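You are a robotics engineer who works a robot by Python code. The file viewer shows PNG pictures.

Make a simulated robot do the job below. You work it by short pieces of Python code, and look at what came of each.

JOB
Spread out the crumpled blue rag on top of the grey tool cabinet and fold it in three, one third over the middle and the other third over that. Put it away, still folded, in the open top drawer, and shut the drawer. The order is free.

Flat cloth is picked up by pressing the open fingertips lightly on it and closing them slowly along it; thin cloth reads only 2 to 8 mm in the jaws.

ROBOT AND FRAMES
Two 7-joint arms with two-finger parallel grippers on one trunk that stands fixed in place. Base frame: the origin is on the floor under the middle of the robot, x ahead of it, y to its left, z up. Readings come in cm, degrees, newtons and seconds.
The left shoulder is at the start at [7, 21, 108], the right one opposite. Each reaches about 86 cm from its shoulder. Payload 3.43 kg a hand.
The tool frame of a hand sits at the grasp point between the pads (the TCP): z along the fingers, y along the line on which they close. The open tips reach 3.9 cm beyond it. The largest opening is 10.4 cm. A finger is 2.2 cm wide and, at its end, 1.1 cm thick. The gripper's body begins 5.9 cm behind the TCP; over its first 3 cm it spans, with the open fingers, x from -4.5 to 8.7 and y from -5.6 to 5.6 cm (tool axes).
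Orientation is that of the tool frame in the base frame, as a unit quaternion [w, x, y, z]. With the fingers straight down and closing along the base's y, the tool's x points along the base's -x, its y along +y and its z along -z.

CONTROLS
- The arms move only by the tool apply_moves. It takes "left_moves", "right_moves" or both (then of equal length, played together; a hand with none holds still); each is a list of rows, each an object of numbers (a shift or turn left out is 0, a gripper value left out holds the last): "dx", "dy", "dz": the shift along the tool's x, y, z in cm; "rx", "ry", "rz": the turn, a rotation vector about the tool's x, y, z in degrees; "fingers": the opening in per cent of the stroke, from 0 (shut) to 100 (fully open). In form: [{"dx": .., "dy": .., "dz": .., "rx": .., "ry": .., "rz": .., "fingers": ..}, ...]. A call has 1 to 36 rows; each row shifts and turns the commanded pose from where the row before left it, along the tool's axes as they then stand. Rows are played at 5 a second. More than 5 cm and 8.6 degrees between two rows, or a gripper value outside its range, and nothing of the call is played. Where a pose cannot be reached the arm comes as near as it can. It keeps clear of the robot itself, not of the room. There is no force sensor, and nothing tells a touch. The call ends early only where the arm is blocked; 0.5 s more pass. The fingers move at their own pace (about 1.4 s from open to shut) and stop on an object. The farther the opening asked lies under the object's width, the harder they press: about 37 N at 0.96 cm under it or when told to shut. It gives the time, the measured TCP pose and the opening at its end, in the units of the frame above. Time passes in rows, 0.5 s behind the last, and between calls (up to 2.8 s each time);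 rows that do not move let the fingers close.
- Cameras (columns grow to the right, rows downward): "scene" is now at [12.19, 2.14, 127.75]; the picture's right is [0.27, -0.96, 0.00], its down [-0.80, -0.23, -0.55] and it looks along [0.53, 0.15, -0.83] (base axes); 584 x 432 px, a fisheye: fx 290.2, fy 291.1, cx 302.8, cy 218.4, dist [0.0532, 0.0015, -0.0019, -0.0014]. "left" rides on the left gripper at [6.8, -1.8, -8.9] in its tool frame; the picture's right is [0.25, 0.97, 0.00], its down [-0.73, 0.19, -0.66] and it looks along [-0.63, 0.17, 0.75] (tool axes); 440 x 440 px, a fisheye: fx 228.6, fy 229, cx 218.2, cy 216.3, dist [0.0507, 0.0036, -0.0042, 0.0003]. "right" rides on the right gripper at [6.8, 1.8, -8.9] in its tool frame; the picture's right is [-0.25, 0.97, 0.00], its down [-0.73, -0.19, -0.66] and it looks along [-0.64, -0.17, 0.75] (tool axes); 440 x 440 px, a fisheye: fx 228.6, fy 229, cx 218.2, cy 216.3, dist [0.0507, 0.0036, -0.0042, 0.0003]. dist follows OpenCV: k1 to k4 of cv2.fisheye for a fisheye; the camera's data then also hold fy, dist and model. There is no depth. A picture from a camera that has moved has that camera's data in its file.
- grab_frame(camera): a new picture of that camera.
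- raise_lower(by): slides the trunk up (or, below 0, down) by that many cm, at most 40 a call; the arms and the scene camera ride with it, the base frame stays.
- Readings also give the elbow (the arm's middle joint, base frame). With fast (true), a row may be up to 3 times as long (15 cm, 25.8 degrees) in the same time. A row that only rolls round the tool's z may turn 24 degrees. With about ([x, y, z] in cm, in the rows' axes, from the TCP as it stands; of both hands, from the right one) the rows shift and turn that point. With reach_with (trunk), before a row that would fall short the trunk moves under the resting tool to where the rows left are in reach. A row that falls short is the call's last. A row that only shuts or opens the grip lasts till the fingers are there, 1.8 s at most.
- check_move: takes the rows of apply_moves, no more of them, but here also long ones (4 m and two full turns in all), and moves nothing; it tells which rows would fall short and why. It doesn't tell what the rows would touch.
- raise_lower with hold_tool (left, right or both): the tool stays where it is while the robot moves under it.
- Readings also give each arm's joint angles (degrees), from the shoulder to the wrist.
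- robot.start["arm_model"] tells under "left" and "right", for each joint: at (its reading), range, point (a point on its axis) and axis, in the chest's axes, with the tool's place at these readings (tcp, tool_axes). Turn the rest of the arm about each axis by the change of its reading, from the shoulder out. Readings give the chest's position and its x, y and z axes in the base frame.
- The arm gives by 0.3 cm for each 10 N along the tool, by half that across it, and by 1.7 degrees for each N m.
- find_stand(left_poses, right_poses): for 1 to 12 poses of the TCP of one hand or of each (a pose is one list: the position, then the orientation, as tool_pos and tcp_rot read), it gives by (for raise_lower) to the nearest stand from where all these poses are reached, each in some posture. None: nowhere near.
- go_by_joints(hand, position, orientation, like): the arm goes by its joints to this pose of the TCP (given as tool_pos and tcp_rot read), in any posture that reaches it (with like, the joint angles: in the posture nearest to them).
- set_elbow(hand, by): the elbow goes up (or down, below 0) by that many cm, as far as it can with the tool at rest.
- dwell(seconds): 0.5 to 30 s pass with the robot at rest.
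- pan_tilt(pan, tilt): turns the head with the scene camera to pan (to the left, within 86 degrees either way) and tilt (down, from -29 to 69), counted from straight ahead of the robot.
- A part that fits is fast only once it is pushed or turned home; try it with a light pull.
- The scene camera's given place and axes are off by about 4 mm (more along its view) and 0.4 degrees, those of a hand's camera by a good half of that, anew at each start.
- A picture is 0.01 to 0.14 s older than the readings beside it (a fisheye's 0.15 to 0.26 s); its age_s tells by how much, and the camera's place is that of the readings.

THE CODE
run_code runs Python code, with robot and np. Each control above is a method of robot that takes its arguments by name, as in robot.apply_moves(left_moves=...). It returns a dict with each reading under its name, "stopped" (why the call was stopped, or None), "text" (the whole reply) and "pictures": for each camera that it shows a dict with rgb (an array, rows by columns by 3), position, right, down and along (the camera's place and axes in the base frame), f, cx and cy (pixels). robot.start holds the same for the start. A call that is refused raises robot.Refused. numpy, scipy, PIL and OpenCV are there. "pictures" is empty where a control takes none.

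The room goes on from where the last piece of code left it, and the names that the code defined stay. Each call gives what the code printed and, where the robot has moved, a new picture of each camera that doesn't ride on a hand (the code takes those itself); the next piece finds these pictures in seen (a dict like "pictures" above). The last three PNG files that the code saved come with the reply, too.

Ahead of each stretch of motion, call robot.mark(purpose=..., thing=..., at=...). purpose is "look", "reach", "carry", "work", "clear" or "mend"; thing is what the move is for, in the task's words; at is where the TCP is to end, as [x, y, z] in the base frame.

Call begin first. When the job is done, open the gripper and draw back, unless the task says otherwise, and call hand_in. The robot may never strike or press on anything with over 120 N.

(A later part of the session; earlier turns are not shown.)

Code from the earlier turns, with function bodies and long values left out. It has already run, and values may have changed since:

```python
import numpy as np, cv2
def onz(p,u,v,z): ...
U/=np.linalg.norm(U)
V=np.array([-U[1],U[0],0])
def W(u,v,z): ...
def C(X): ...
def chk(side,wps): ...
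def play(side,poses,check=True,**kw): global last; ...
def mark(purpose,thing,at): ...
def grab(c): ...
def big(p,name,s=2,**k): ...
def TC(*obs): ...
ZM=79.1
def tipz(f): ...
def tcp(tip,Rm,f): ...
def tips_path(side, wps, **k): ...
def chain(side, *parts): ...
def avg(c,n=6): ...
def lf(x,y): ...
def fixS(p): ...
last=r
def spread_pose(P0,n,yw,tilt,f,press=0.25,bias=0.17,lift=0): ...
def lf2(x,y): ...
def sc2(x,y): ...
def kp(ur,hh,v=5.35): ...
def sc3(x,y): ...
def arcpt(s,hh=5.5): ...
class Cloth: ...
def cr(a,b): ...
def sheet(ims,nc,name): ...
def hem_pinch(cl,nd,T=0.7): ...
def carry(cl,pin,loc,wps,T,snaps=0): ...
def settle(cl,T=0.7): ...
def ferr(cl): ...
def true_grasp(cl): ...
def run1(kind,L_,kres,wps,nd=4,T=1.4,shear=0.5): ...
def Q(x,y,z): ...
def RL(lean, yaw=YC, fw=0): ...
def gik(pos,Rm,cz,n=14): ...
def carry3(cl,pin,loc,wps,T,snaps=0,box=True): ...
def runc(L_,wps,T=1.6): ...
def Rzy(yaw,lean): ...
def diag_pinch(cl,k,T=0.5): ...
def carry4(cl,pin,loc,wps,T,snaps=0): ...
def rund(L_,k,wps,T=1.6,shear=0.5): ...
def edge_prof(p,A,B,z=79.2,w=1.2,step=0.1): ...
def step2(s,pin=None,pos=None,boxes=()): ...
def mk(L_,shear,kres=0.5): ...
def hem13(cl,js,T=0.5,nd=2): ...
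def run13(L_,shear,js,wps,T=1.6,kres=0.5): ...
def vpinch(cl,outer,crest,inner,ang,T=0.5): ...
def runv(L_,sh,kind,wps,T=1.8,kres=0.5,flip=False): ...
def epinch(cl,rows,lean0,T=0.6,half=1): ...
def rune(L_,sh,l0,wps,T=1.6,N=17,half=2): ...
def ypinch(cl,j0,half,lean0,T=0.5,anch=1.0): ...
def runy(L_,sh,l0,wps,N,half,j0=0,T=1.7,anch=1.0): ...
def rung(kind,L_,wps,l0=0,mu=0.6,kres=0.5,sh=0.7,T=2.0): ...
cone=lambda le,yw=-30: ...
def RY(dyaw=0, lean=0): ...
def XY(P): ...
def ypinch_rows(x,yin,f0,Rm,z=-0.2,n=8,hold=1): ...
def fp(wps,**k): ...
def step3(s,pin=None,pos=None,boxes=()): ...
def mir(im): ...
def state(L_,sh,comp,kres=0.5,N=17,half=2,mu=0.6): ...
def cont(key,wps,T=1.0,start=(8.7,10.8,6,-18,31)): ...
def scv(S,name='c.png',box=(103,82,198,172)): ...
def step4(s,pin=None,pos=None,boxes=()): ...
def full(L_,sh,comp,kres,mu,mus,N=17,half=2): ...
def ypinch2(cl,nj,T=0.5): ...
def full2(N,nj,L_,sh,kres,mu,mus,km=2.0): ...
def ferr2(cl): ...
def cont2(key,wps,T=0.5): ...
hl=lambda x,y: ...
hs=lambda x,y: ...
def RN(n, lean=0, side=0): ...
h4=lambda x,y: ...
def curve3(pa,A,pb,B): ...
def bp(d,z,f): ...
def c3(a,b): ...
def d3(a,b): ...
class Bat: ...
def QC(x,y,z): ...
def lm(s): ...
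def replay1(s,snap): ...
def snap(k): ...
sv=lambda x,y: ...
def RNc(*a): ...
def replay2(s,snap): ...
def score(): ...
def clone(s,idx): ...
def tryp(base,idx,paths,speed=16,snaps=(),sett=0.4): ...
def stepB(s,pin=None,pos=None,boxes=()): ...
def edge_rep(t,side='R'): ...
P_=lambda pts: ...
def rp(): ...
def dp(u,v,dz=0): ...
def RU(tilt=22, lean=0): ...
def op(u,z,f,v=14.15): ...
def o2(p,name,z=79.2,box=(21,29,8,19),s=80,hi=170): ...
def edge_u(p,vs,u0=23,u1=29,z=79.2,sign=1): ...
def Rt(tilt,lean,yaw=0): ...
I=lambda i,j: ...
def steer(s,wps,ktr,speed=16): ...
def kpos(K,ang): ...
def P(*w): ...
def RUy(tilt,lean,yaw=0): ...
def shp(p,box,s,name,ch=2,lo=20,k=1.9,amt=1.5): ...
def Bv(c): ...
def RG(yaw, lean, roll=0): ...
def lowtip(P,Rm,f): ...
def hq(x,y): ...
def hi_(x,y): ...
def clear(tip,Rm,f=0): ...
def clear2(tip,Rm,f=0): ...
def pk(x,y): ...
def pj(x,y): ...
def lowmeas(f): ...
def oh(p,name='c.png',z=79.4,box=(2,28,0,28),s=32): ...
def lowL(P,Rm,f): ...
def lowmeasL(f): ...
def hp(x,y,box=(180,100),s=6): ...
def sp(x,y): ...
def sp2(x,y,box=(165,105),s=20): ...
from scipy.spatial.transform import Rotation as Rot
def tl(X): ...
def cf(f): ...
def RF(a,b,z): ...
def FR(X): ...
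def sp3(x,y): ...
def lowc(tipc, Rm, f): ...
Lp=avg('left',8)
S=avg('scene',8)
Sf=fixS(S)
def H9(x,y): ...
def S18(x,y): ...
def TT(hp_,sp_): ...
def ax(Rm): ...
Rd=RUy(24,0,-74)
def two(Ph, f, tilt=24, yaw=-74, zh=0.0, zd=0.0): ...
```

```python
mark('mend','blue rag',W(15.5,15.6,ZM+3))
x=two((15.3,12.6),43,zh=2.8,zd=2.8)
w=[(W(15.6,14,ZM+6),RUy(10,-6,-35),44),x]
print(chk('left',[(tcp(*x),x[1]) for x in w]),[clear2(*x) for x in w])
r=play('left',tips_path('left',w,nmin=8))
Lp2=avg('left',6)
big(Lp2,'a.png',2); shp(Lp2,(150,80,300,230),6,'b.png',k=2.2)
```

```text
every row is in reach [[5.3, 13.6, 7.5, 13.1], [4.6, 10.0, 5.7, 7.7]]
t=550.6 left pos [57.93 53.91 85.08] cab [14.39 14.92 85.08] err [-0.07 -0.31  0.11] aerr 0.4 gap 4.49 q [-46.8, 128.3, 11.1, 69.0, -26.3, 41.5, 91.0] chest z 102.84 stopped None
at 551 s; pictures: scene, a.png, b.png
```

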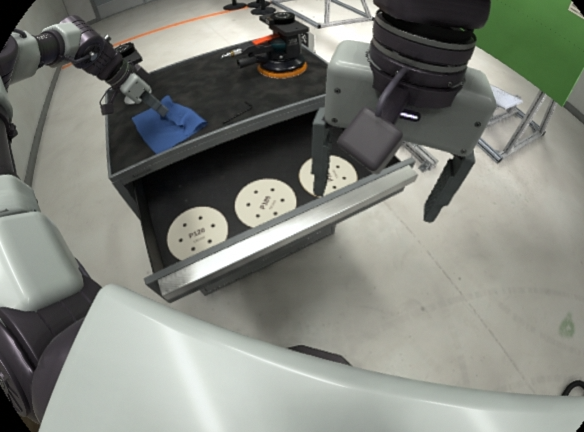

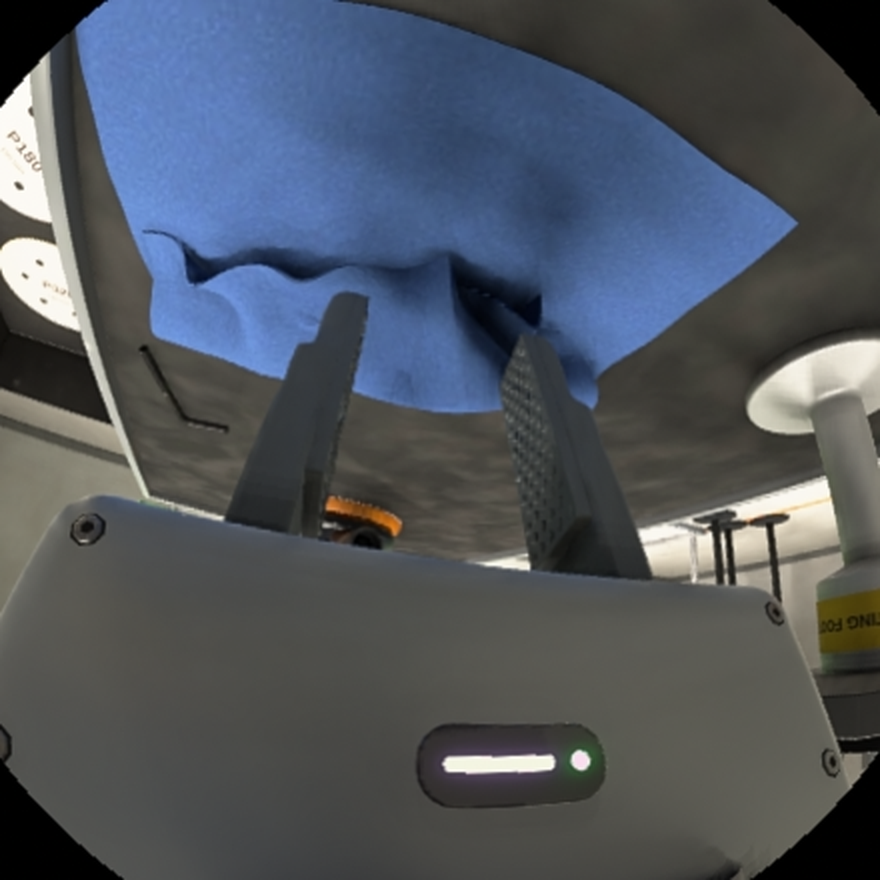

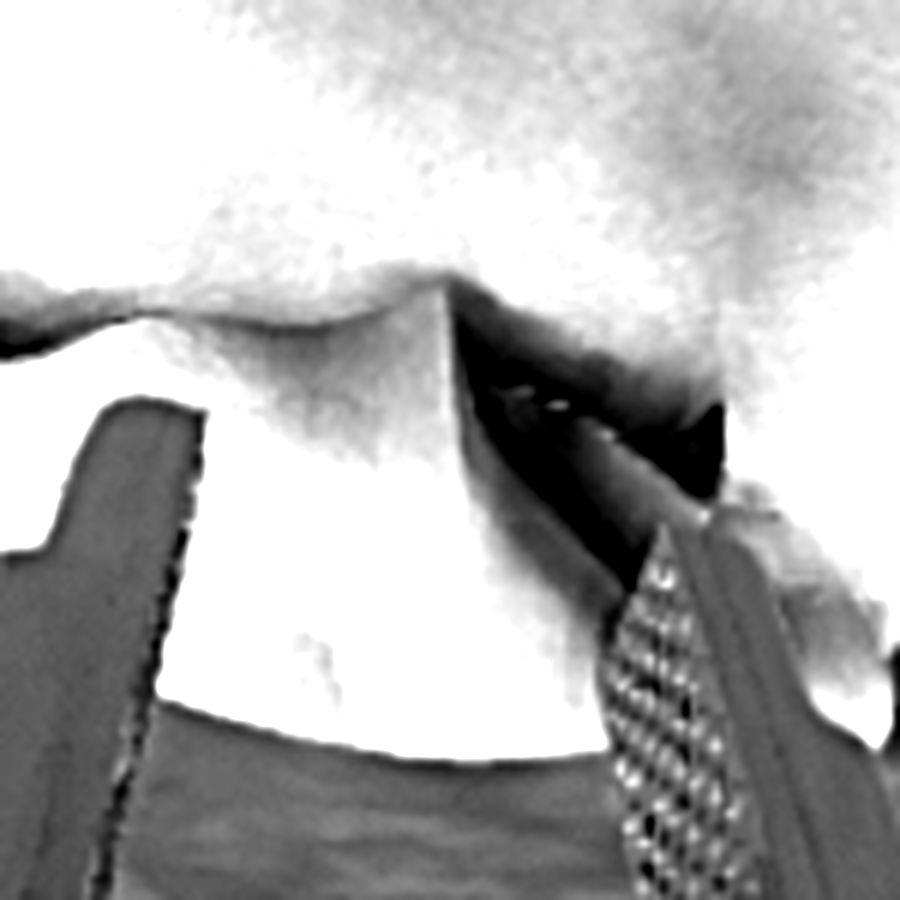

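```python
Lp2=avg('left',10)
import cv2
from PIL import Image
def gam(p,box,s,name,g=0.55,hi=200):
    im=p['rgb'][box[1]:box[3],box[0]:box[2],2].astype(np.float32)
    im=cv2.resize(im,None,fx=s,fy=s,interpolation=cv2.INTER_CUBIC)
    bl=cv2.GaussianBlur(im,(0,0),s*1.2); im=im+1.0*(im-bl)
    im=np.clip(im/hi,0,1)**g*255
    Image.fromarray(im.astype(np.uint8)).save(name)
gam(Lp2,(210,110,310,210),9,'a.png')
def H2(x,y): return (150+x/6-0.5,80+y/6-0.5)
for name,a,b in [('K2',(552,503),(708,517)),('K2b',(552,503),(722,402)),('P1',(695,245),(445,285)),('k2b',(565,400),(610,437)),('k2a',(450,545),(760,520)),('top',(200,802),(880,745))]:
    X,e=TC((Lp,*H9(*a)),(Lp2,*H2(*b))); print(name,np.round(X-[0,0,ZM],2),e)
```

```text
K2 [14.63 18.11  1.39] [0.4, 0.4]
K2b [14.64 18.77 -0.38] [0.01, 0.01]
P1 [14.42 14.72  0.31] [0.07, 0.07]
k2b [14.99 17.13  0.61] [0.25, 0.25]
k2a [15.53 19.89  0.12] [0.25, 0.25]
top [17.23 23.97  1.37] [0.04, 0.04]
at 551 s; pictures: a.png
```

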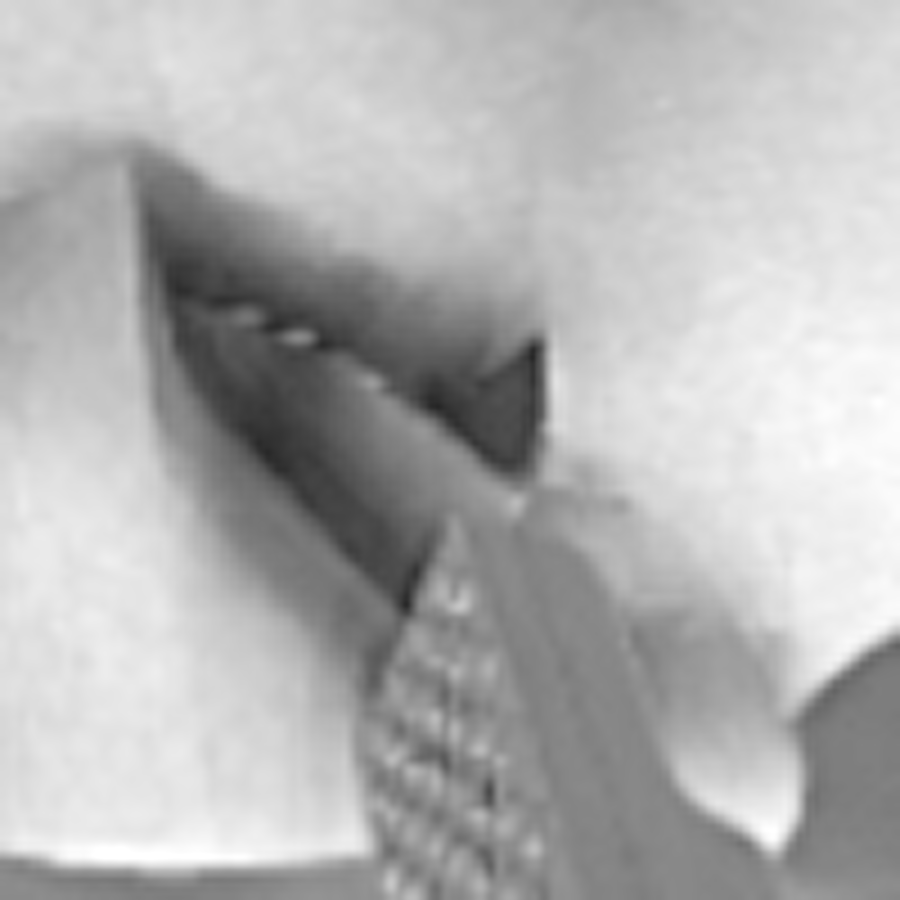

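```python
Ph=(16.8,12.9)
w=[two((15.9,12.7),42,yaw=-71,zh=1.3,zd=1.3),two(Ph,42,yaw=-70,zh=-0.2,zd=-0.17)]
print(chk('left',[(tcp(*x),x[1]) for x in w]),[clear2(*x) for x in w])
r=play('left',tips_path('left',w,nmin=6))
def corners(f):
    P=np.array(last['left_tool_pos']); q=last['left_tcp_rot']; Rm=Rot.from_quat([q[1],q[2],q[3],q[0]]).as_matrix()
    g=last['left_finger_gap']+1.1
    t=P+Rm[:,2]*tipz(f)+Rm[:,0]*0.95
    return [np.round(C(t+s*Rm[:,1]*g/2)-[0,0,ZM],2).tolist() for s in (-1,1)]
print(corners(42))
Lp2=grab('left'); gam(Lp2,(150,80,330,260),5,'a.png',g=0.8)
```

```text
every row is in reach [[4.6, 10.5, 5.3, 6.2], [4.7, 10.7, 4.8, 4.7]]
t=552.2 left pos [59.   53.35 82.22] cab [15.54 15.3  82.22] err [-0.06 -0.01  0.25] aerr 0.5 gap 4.38 q [-51.9, 128.0, 14.6, 69.1, -24.9, 37.0, 95.5] chest z 102.93 stopped None
[[16.79, 12.84, 0.07], [14.93, 17.99, 0.07]]
at 552 s; pictures: scene, a.png
```

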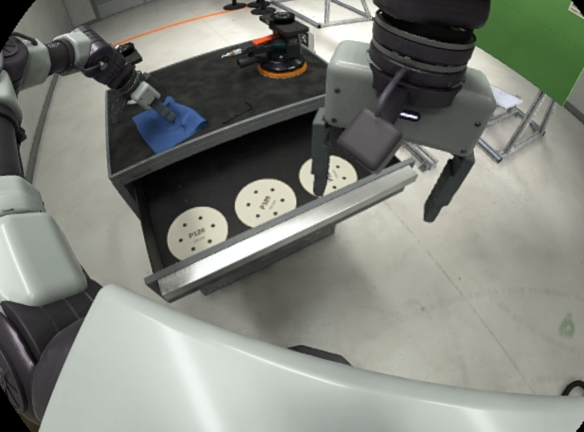

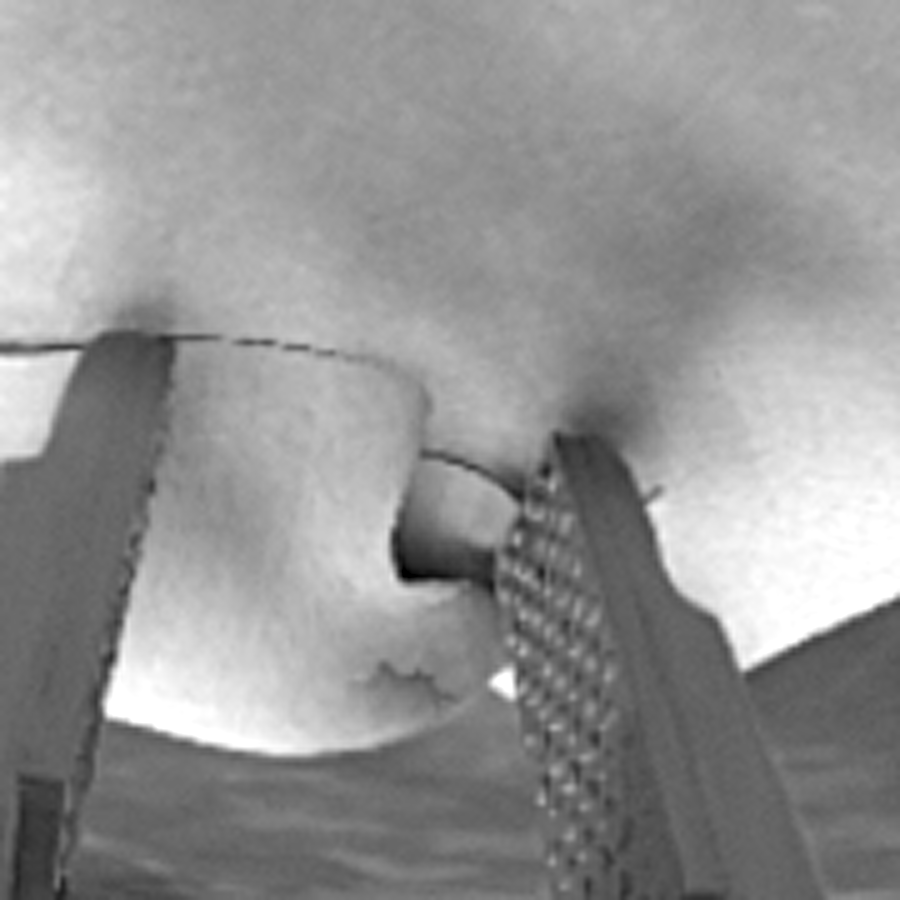

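```python
Lp2=avg('left',4)
def H5(x,y): return (150+x/5-0.5,80+y/5-0.5)
for name,(x,y) in dict(e0=(420,453),e1=(520,495),e2=(648,498),e3=(662,487),P1=(428,400),hold=(140,332),drag=(580,436),eh=(180,336),cr=(400,578),cr2=(495,585)).items():
    print(name,[np.round(C(onz(Lp2,*H5(x,y),ZM+z))[:2],2).tolist() for z in (0.1,0.4,1,2)])
S=avg('scene',4); scv(S,'b.png',box=(113,82,218,172)); gam(Lp2,(220,140,300,220),11,'a.png',g=0.8)
```

```text
e0 [[16.33, 16.41], [16.0, 16.19], [15.33, 15.75], [14.22, 15.01]]
e1 [[16.18, 17.88], [15.85, 17.61], [15.2, 17.06], [14.11, 16.15]]
e2 [[15.11, 19.1], [14.82, 18.78], [14.24, 18.15], [13.28, 17.09]]
e3 [[14.82, 19.06], [14.54, 18.74], [13.99, 18.11], [13.06, 17.06]]
P1 [[15.46, 15.88], [15.16, 15.68], [14.55, 15.27], [13.55, 14.6]]
hold [[16.54, 12.73], [16.2, 12.64], [15.52, 12.46], [14.38, 12.16]]
drag [[14.78, 17.61], [14.51, 17.35], [13.95, 16.82], [13.03, 15.94]]
eh [[16.32, 13.12], [15.99, 13.02], [15.32, 12.81], [14.21, 12.46]]
cr [[18.91, 17.97], [18.49, 17.69], [17.64, 17.14], [16.22, 16.22]]
cr2 [[18.12, 19.09], [17.72, 18.77], [16.93, 18.14], [15.61, 17.08]]
at 552 s; pictures: b.png, a.png
```

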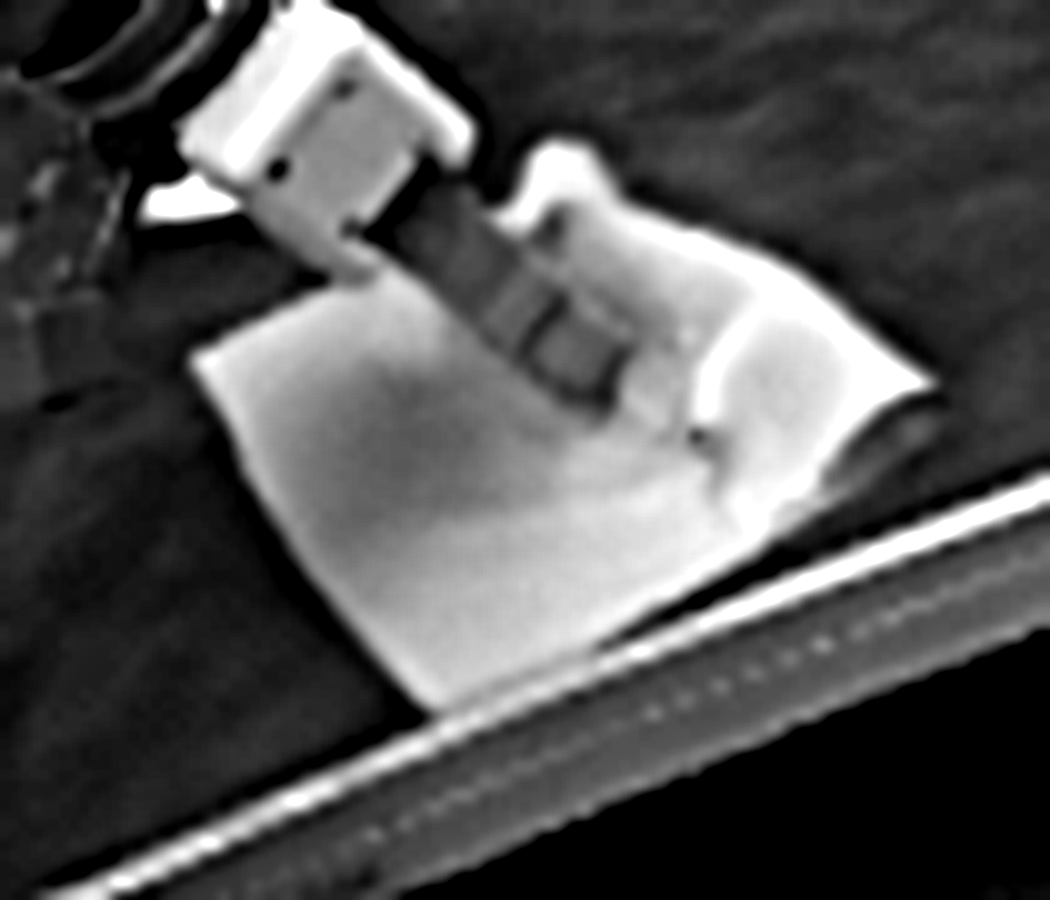

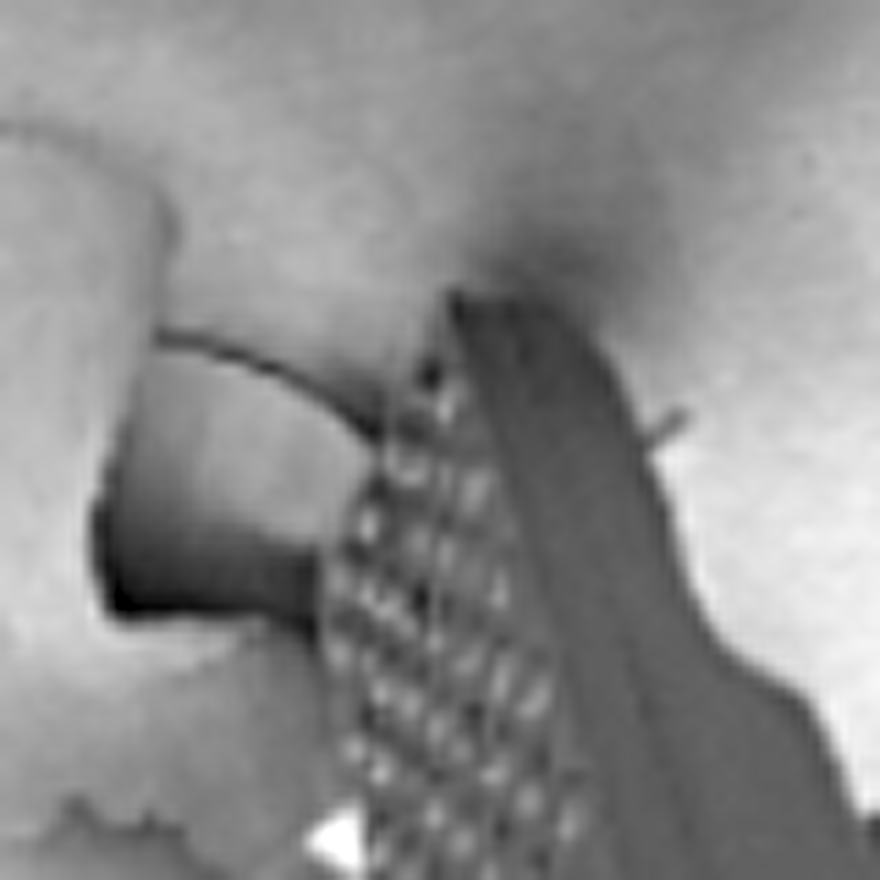

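```python
Ph=(18.5,13.5)
w=[two((16.9,12.95),42,yaw=-69,zh=0.5,zd=0.5),two((18.4,13.45),42,yaw=-65,zh=0.55,zd=0.55),two(Ph,42,yaw=-65,zh=-0.24,zd=-0.2)]
print(chk('left',[(tcp(*x),x[1]) for x in w]),[clear2(*x) for x in w])
r=play('left',tips_path('left',w,nmin=7))
print(corners(42))
w=[two(Ph,66,yaw=-65,zh=-0.24,zd=-0.2)]
r=play('left',tips_path('left',w,nmin=7))
print(corners(66))
Lp2=grab('left'); gam(Lp2,(130,80,350,260),4,'a.png',g=0.8)
S=grab('scene'); scv(S,'b.png',box=(113,82,218,172))
```

```text
every row is in reach [[4.6, 10.6, 4.9, 5.4], [4.4, 10.8, 4.8, 5.4], [4.5, 11.0, 4.6, 4.6]]
t=553.9 left pos [60.31 52.57 82.21] cab [17.01 15.69 82.21] err [-0.13 -0.05  0.28] aerr 0.7 gap 4.38 q [-53.3, 129.1, 17.1, 69.4, -26.1, 33.4, 101.1] chest z 102.93 stopped None
[[18.49, 13.38, 0.04], [16.17, 18.34, 0.08]]
t=555.5 left pos [60.71 53.69 82.55] cab [16.49 16.76 82.55] err [-0.02 -0.16  0.25] aerr 0.6 gap 6.72 q [-54.2, 129.3, 16.9, 66.0, -25.7, 36.3, 100.1] chest z 102.92 stopped None
[[18.61, 13.45, 0.01], [15.3, 20.54, 0.05]]
at 556 s; pictures: scene, a.png, b.png
```

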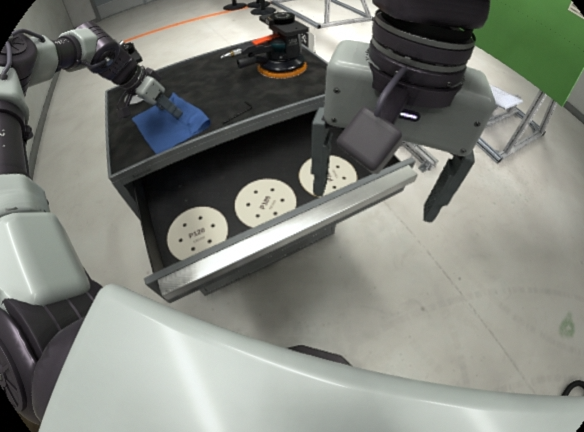

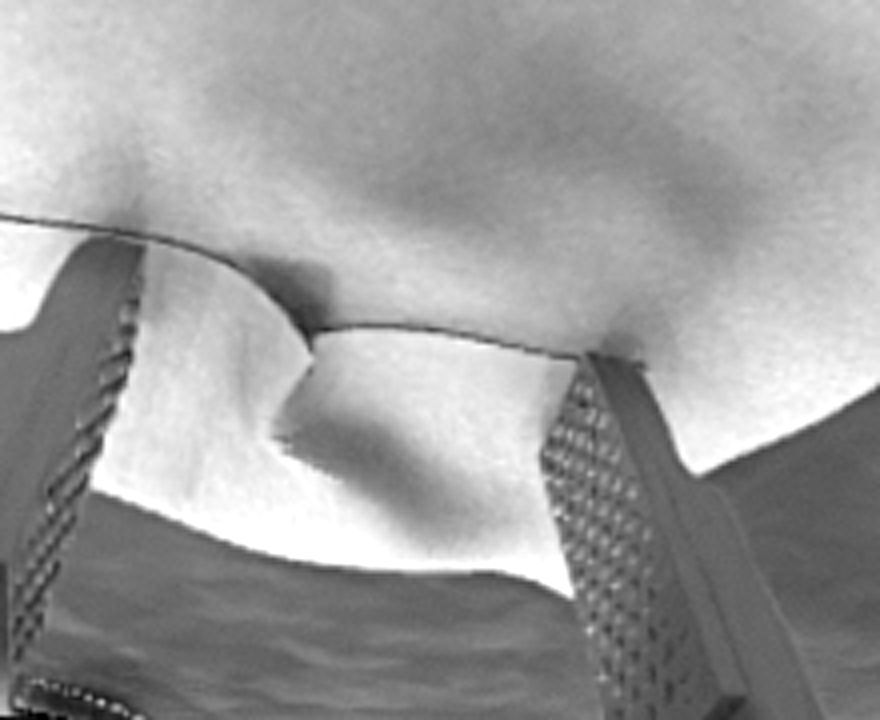

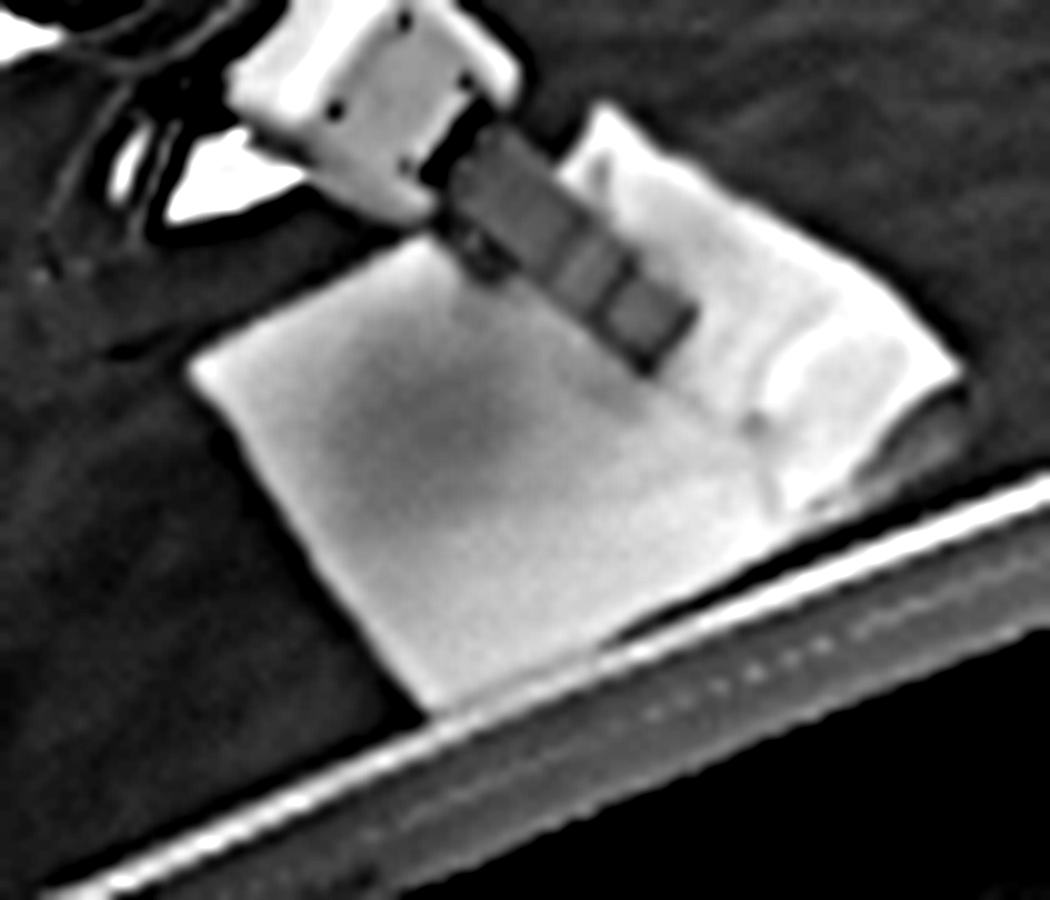

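```python
S=avg('scene',4); Sf=fixS(S); Lp2=avg('left',3)
for name,(x,y) in dict(ff=(960,370),ffb=(968,425),f1=(880,275),f2=(780,220),f3=(690,165),f4=(605,100),K1=(785,515),e=(755,425),K3=(190,368),L1=(240,460),L2=(310,575)).items():
    print(name,[FR(onz(Sf,*sp3(x,y),ZM+z)).tolist() for z in (0.2,1.0,1.8)])
def H4(x,y): return (130+x/4-0.5,80+y/4-0.5)
for name,(x,y) in dict(e0=(0,215),e1=(150,240),e2=(250,275),e3=(312,350),e4=(320,330),e5=(400,325),e6=(585,357),K2=(645,362)).items():
    print(name,[np.round(C(onz(Lp2,*H4(x,y),ZM+z))[:2],2).tolist() for z in (0.2,1.0,1.8)])
big(Lp2,'a.png',2); oh(Sf,'c.png',z=79.3,box=(2,32,-2,30),s=28)
```

```text
ff [[15.11, 1.9, 0.2], [14.71, 0.83, 1.0], [14.3, -0.24, 1.8]]
ffb [[14.1, -0.23, 0.2], [13.72, -1.26, 1.0], [13.33, -2.29, 1.8]]
f1 [[15.74, 7.29, 0.2], [15.32, 6.12, 1.0], [14.91, 4.95, 1.8]]
f2 [[15.1, 11.98, 0.2], [14.69, 10.72, 1.0], [14.29, 9.47, 1.8]]
f3 [[14.61, 16.83, 0.2], [14.22, 15.48, 1.0], [13.82, 14.14, 1.8]]
f4 [[14.44, 22.54, 0.2], [14.05, 21.08, 1.0], [13.66, 19.63, 1.8]]
K1 [[9.14, 0.31, 0.2], [8.84, -0.73, 1.0], [8.55, -1.77, 1.8]]
e [[10.29, 4.15, 0.2], [9.97, 3.04, 1.0], [9.66, 1.92, 1.8]]
K3 [[-0.05, 20.65, 0.2], [-0.17, 19.23, 1.0], [-0.3, 17.81, 1.8]]
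L1 [[-0.46, 14.97, 0.2], [-0.58, 13.66, 1.0], [-0.69, 12.35, 1.8]]
L2 [[-0.79, 8.49, 0.2], [-0.91, 7.29, 1.0], [-1.02, 6.1, 1.8]]
e0 [[18.78, 11.7], [17.8, 11.62], [16.82, 11.55]]
e1 [[17.8, 13.67], [16.92, 13.41], [16.03, 13.15]]
e2 [[17.46, 15.13], [16.6, 14.74], [15.75, 14.35]]
e3 [[18.27, 16.83], [17.34, 16.28], [16.41, 15.73]]
e4 [[17.77, 16.62], [16.88, 16.08], [16.0, 15.55]]
e5 [[16.8, 17.39], [16.01, 16.79], [15.21, 16.19]]
e6 [[15.28, 19.83], [14.63, 19.0], [13.97, 18.17]]
K2 [[14.66, 20.54], [14.06, 19.64], [13.47, 18.75]]
[ 19.55 -53.91 122.68]
at 556 s; pictures: a.png, c.png
```

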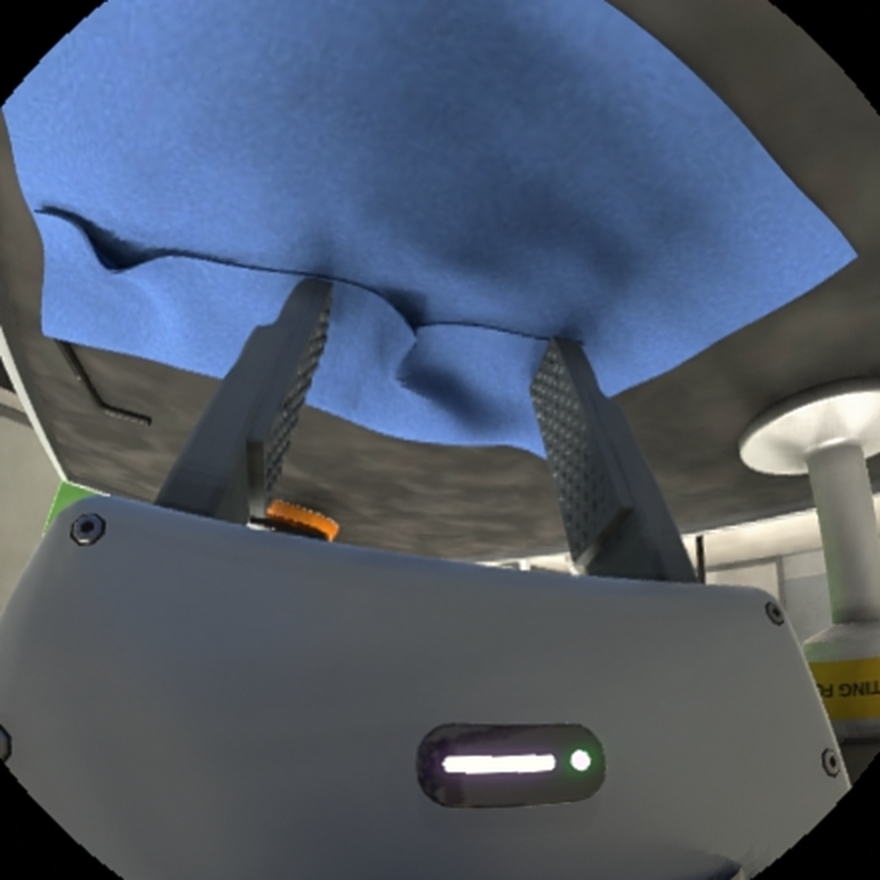

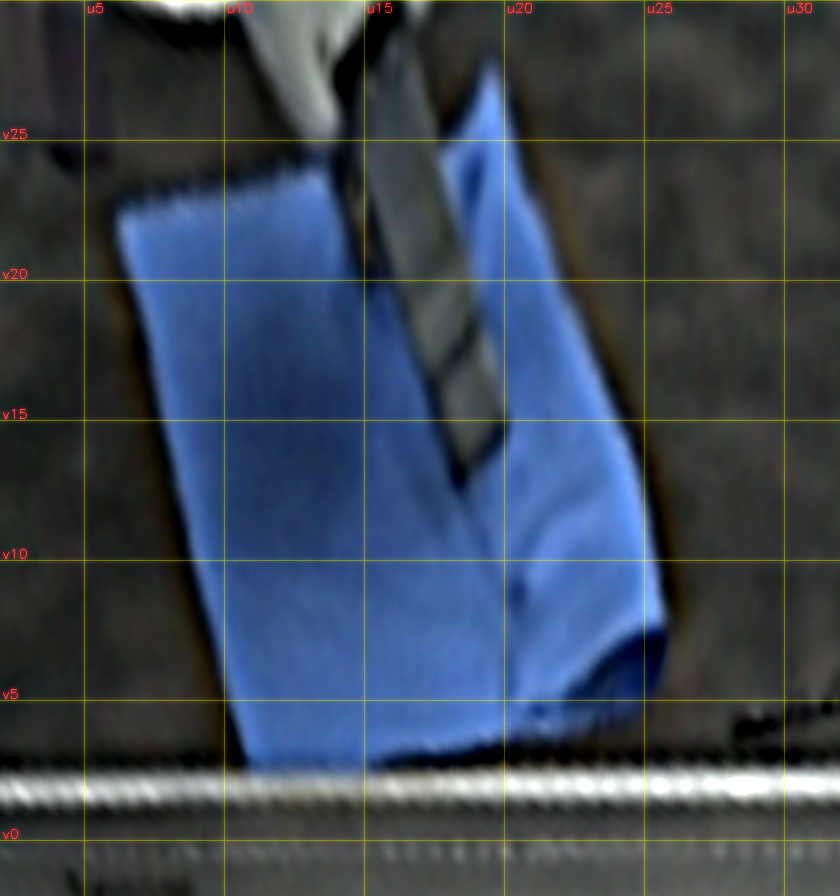

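```python
def twoD(Pd,f,yaw,zh,zd,tilt=24):
    g=f*0.1039+1.1
    nn=np.array([np.cos(np.radians(yaw+180)),np.sin(np.radians(yaw+180))])
    return two(np.array(Pd)-nn*g,f,tilt,yaw,zh,zd)
x=two(Ph,66,yaw=-65,zh=-0.24,zd=-0.2)
Pd=C(x[0]+x[1][:,0]*0.95+x[1][:,1]*(66*0.1039+1.1)/2)[:2]; print(Pd)
w=[twoD(Pd,66,-66,0.45,-0.17),twoD(Pd,66,-76,0.45,-0.17),twoD(Pd,66,-77,-0.36,-0.2)]
nn=np.array([np.cos(np.radians(103)),np.sin(np.radians(103))]); Ph2=Pd-nn*(66*0.1039+1.1); print(Ph2)
w2=[two(Ph2,94,yaw=-77,zh=-0.36,zd=-0.2)]
print(chk('left',[(tcp(*x),x[1]) for x in w+w2]),[clear2(*x) for x in w+w2])
r=play('left',tips_path('left',w,nmin=7)); print(corners(66))
r=play('left',tips_path('left',w2,nmin=8)); print(corners(94))
Lp2=grab('left'); big(Lp2,'a.png',2)
S=grab('scene'); scv(S,'b.png',box=(113,82,218,172))
```

```text
[15.13709993 20.71176247]
[16.92712545 12.95831012]
every row is in reach [[2.4, 8.8, 2.4, 5.3], [2.3, 7.6, 2.1, 5.3], [3.5, 8.6, 3.7, 4.9], [2.0, 7.1, 2.3, 5.3]]
t=557.2 left pos [59.78 54.24 82.77] cab [15.45 16.48 82.77] err [-0.22 -0.04  0.53] aerr 0.5 gap 6.79 q [-54.9, 129.9, 13.6, 62.8, -21.4, 43.6, 89.9] chest z 102.93 stopped None
[[16.8, 12.81, 0.17], [15.05, 20.51, 0.34]]
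t=559.8 left pos [60.32 55.31 83.03] cab [15.06 17.61 83.03] err [-0.31 -0.3   0.35] aerr 0.7 gap 9.7 q [-57.5, 130.5, 14.1, 57.1, -20.5, 48.0, 89.9] chest z 102.92 stopped None
[[16.99, 12.56, 0.03], [14.51, 23.07, 0.13]]
at 560 s; pictures: scene, a.png, b.png
```

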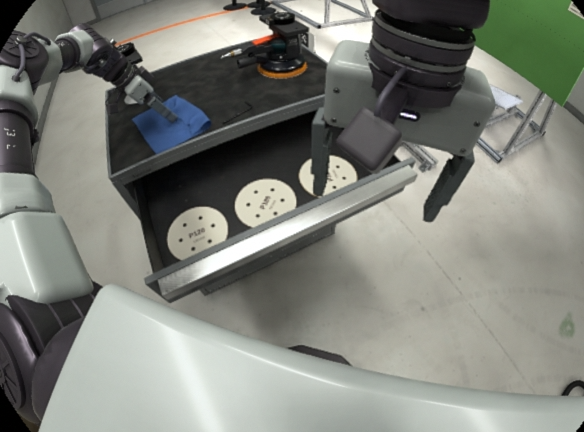

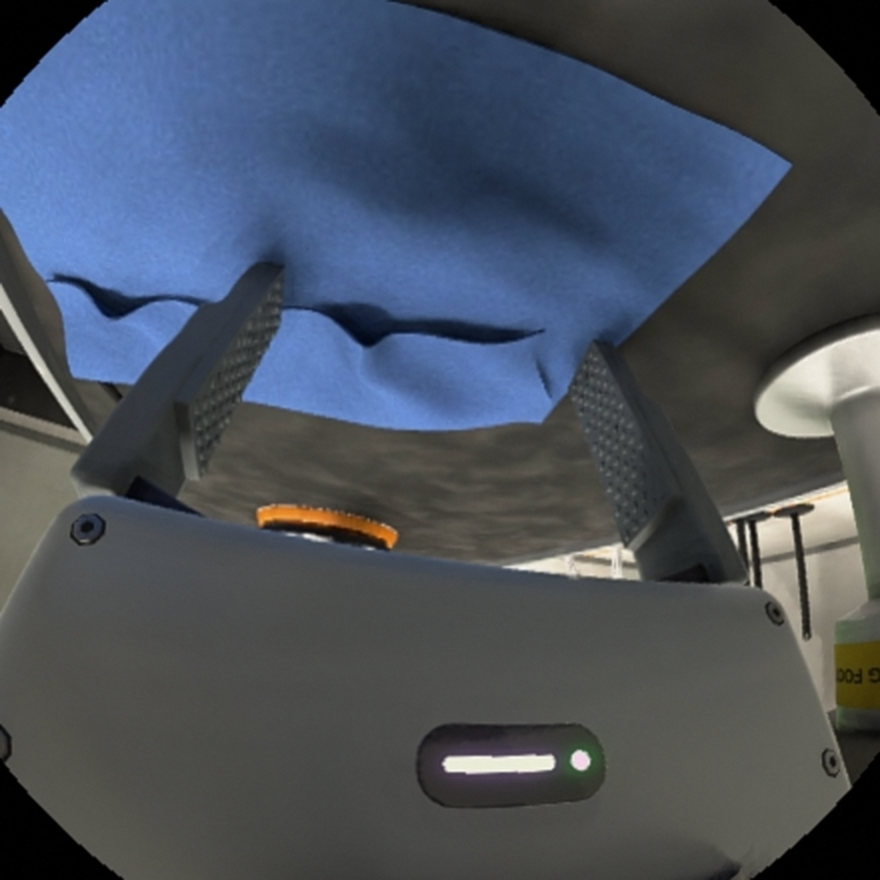

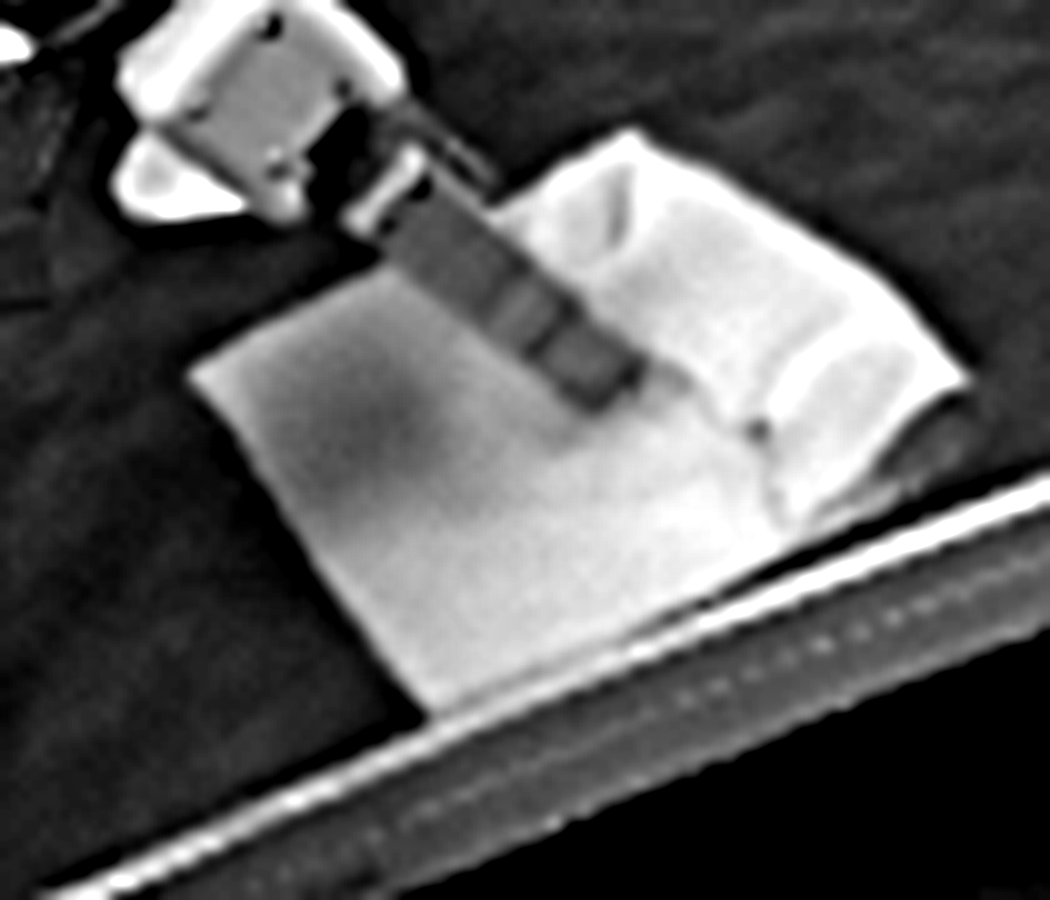

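```python
w=[two(Ph2+[-0.6,0],90,yaw=-77,zh=1.2,zd=1.2),two(Ph2+[-2.2,-0.5],80,yaw=-77,zh=3.0,zd=3.0)]
print(chk('left',[(tcp(*x),x[1]) for x in w]),[clear2(*x) for x in w])
LpA=avg('left',3)
r=play('left',tips_path('left',w,nmin=5))
Lp2=avg('left',5); big(Lp2,'a.png',2)
S=avg('scene',5); Sf=fixS(S); scv(S,'b.png',box=(113,82,218,172)); oh(Lp2,'c.png',z=79.3,box=(2,32,-2,30),s=28)
```

```text
every row is in reach [[2.0, 7.0, 2.6, 6.8], [2.8, 7.9, 4.5, 8.5]]
t=561.5 left pos [58.28 56.13 85.81] cab [13.05 16.72 85.81] err [-0.18 -0.09  0.07] aerr 0.5 gap 8.27 q [-49.8, 129.4, 10.1, 61.3, -24.0, 48.6, 87.6] chest z 102.92 stopped None
[ 3.96 12.62 91.32]
at 562 s; pictures: scene, a.png, b.png, c.png
```

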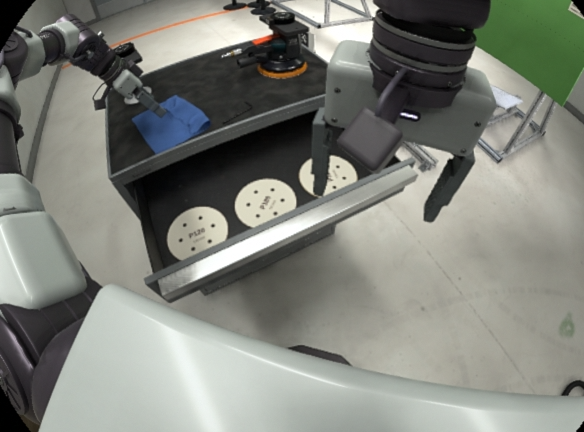

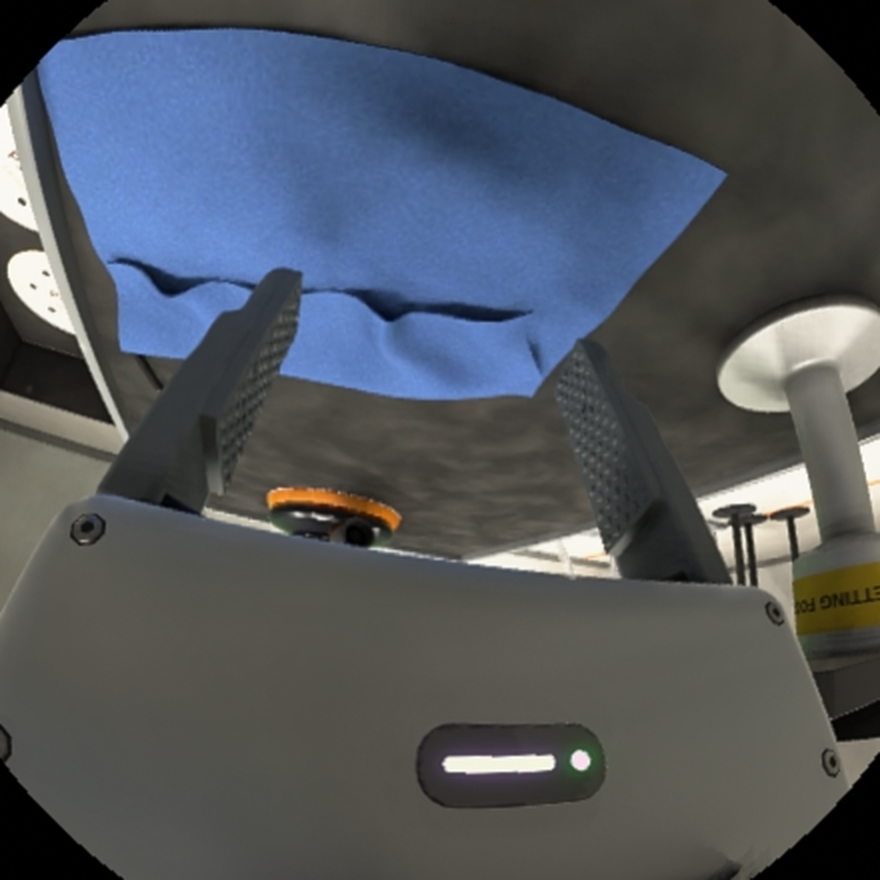

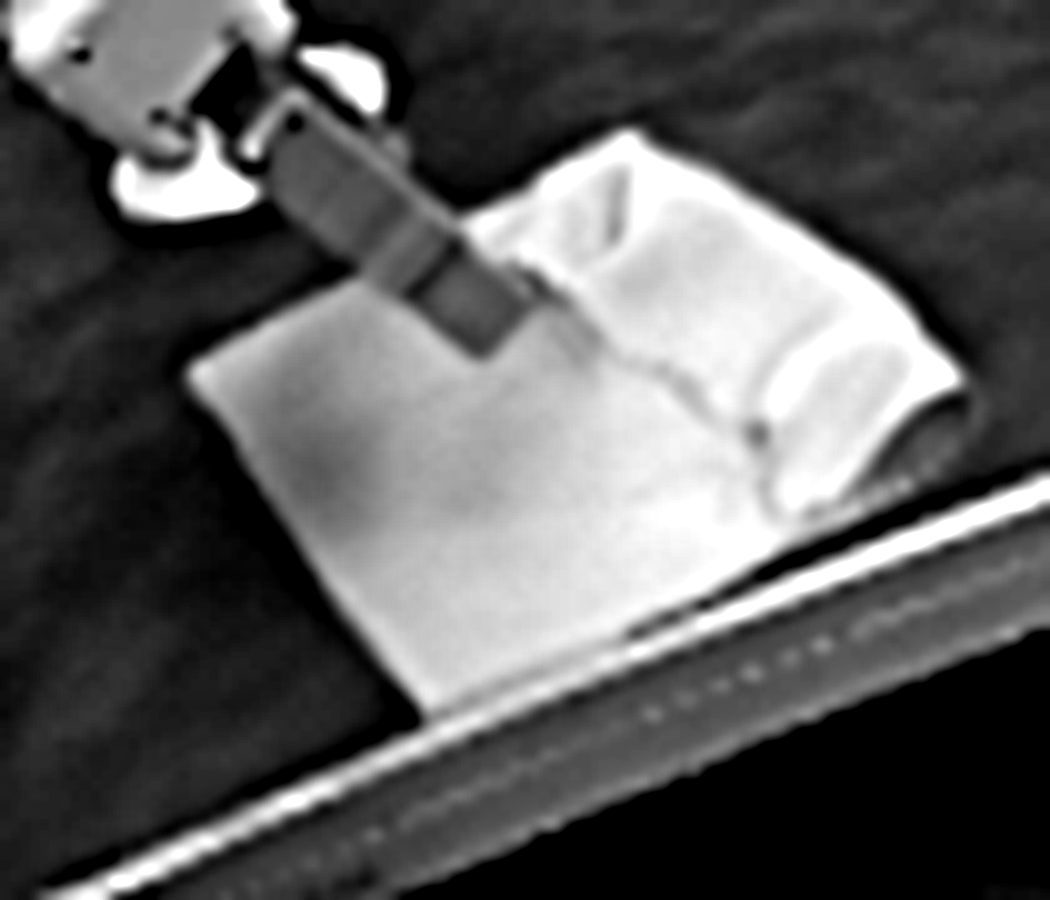

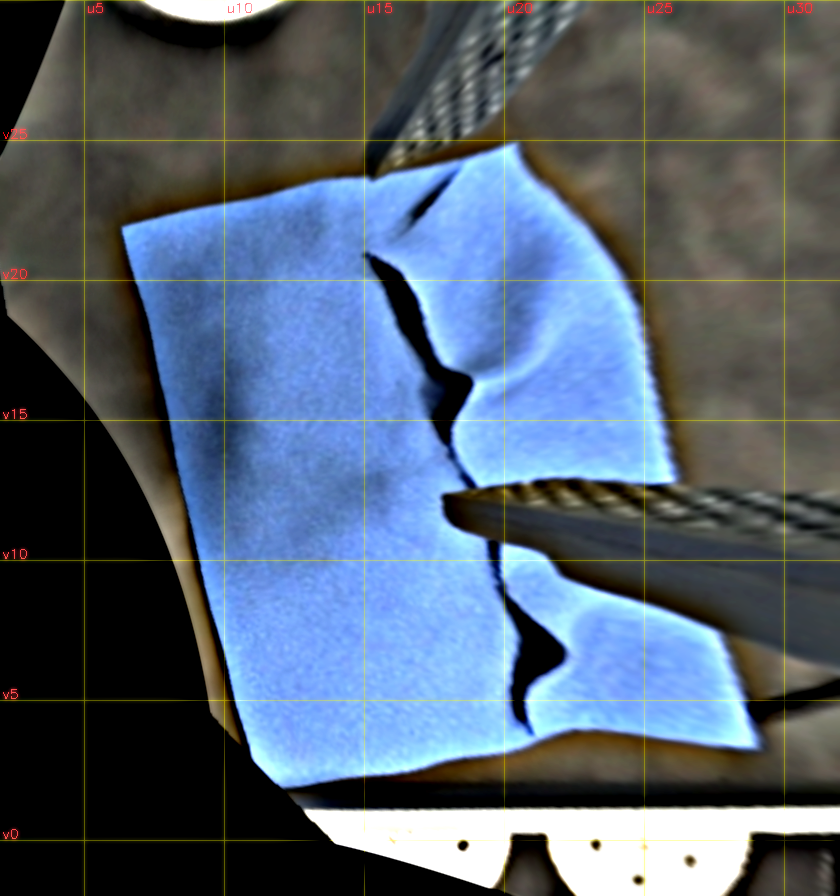

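```python
th=np.radians(13.6); e1=np.array([np.cos(th),np.sin(th)]); e2=np.array([-np.sin(th),np.cos(th)]); K0=np.array([11.3,1.7])
def uv(a,b): return K0+a*e1+b*e2
yw=-90+13.6
def T2(a,b,f,z,tilt=24): return two(uv(a,b),f,tilt=tilt,yaw=yw,zh=z,zd=z)
w=[T2(12,5.5,74,3.6),T2(16.6,3.8,72,3.3),T2(16.9,3.8,72,0.75)]
print(chk('left',[(tcp(*x),x[1]) for x in w+[T2(12,3.8,72,0.7)]]),[clear2(*x) for x in w])
```

```text
every row is in reach [[7.0, 11.4, 7.5, 9.0], [8.8, 12.9, 8.6, 8.6], [8.8, 12.9, 8.4, 6.1]]
at 562 s; pictures: scene
```

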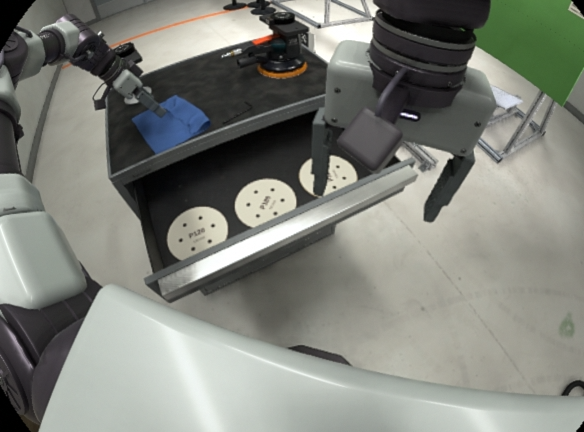

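```python
mark('work','blue rag',RF(14,8.1,3.8))
w2=w+[T2(13.6,3.8,72,0.75)]
r=play('left',tips_path('left',w,nmin=12)); print(corners(72))
r=play('left',tips_path('left',w2[-1:],nmin=7)); print(corners(72))
Lp2=avg('left',2); big(Lp2,'a.png',2)
S=avg('scene',2); Sf=fixS(S); scv(S,'b.png',box=(113,82,218,172)); oh(Lp2,'c.png',z=79.3,box=(2,32,-2,30),s=28)
```

```text
t=564.2 left pos [64.23 44.82 83.65] cab [25.3  13.09 83.65] err [-0.24 -0.22  0.28] aerr 0.7 gap 7.52 q [-56.7, 137.1, 21.2, 68.0, -24.4, 37.3, 99.4] chest z 102.89 stopped None
[[26.85, 9.06, 1.01], [24.82, 17.43, 1.07]]
t=565.9 left pos [61.49 46.66 83.56] cab [22.07 12.41 83.56] err [-0.19 -0.13  0.19] aerr 0.7 gap 7.52 q [-52.4, 133.0, 18.6, 73.2, -25.5, 35.3, 96.8] chest z 102.89 stopped None
[[23.62, 8.38, 0.92], [21.59, 16.76, 0.98]]
[13.    8.36 88.78]
at 566 s; pictures: scene, a.png, b.png, c.png
```

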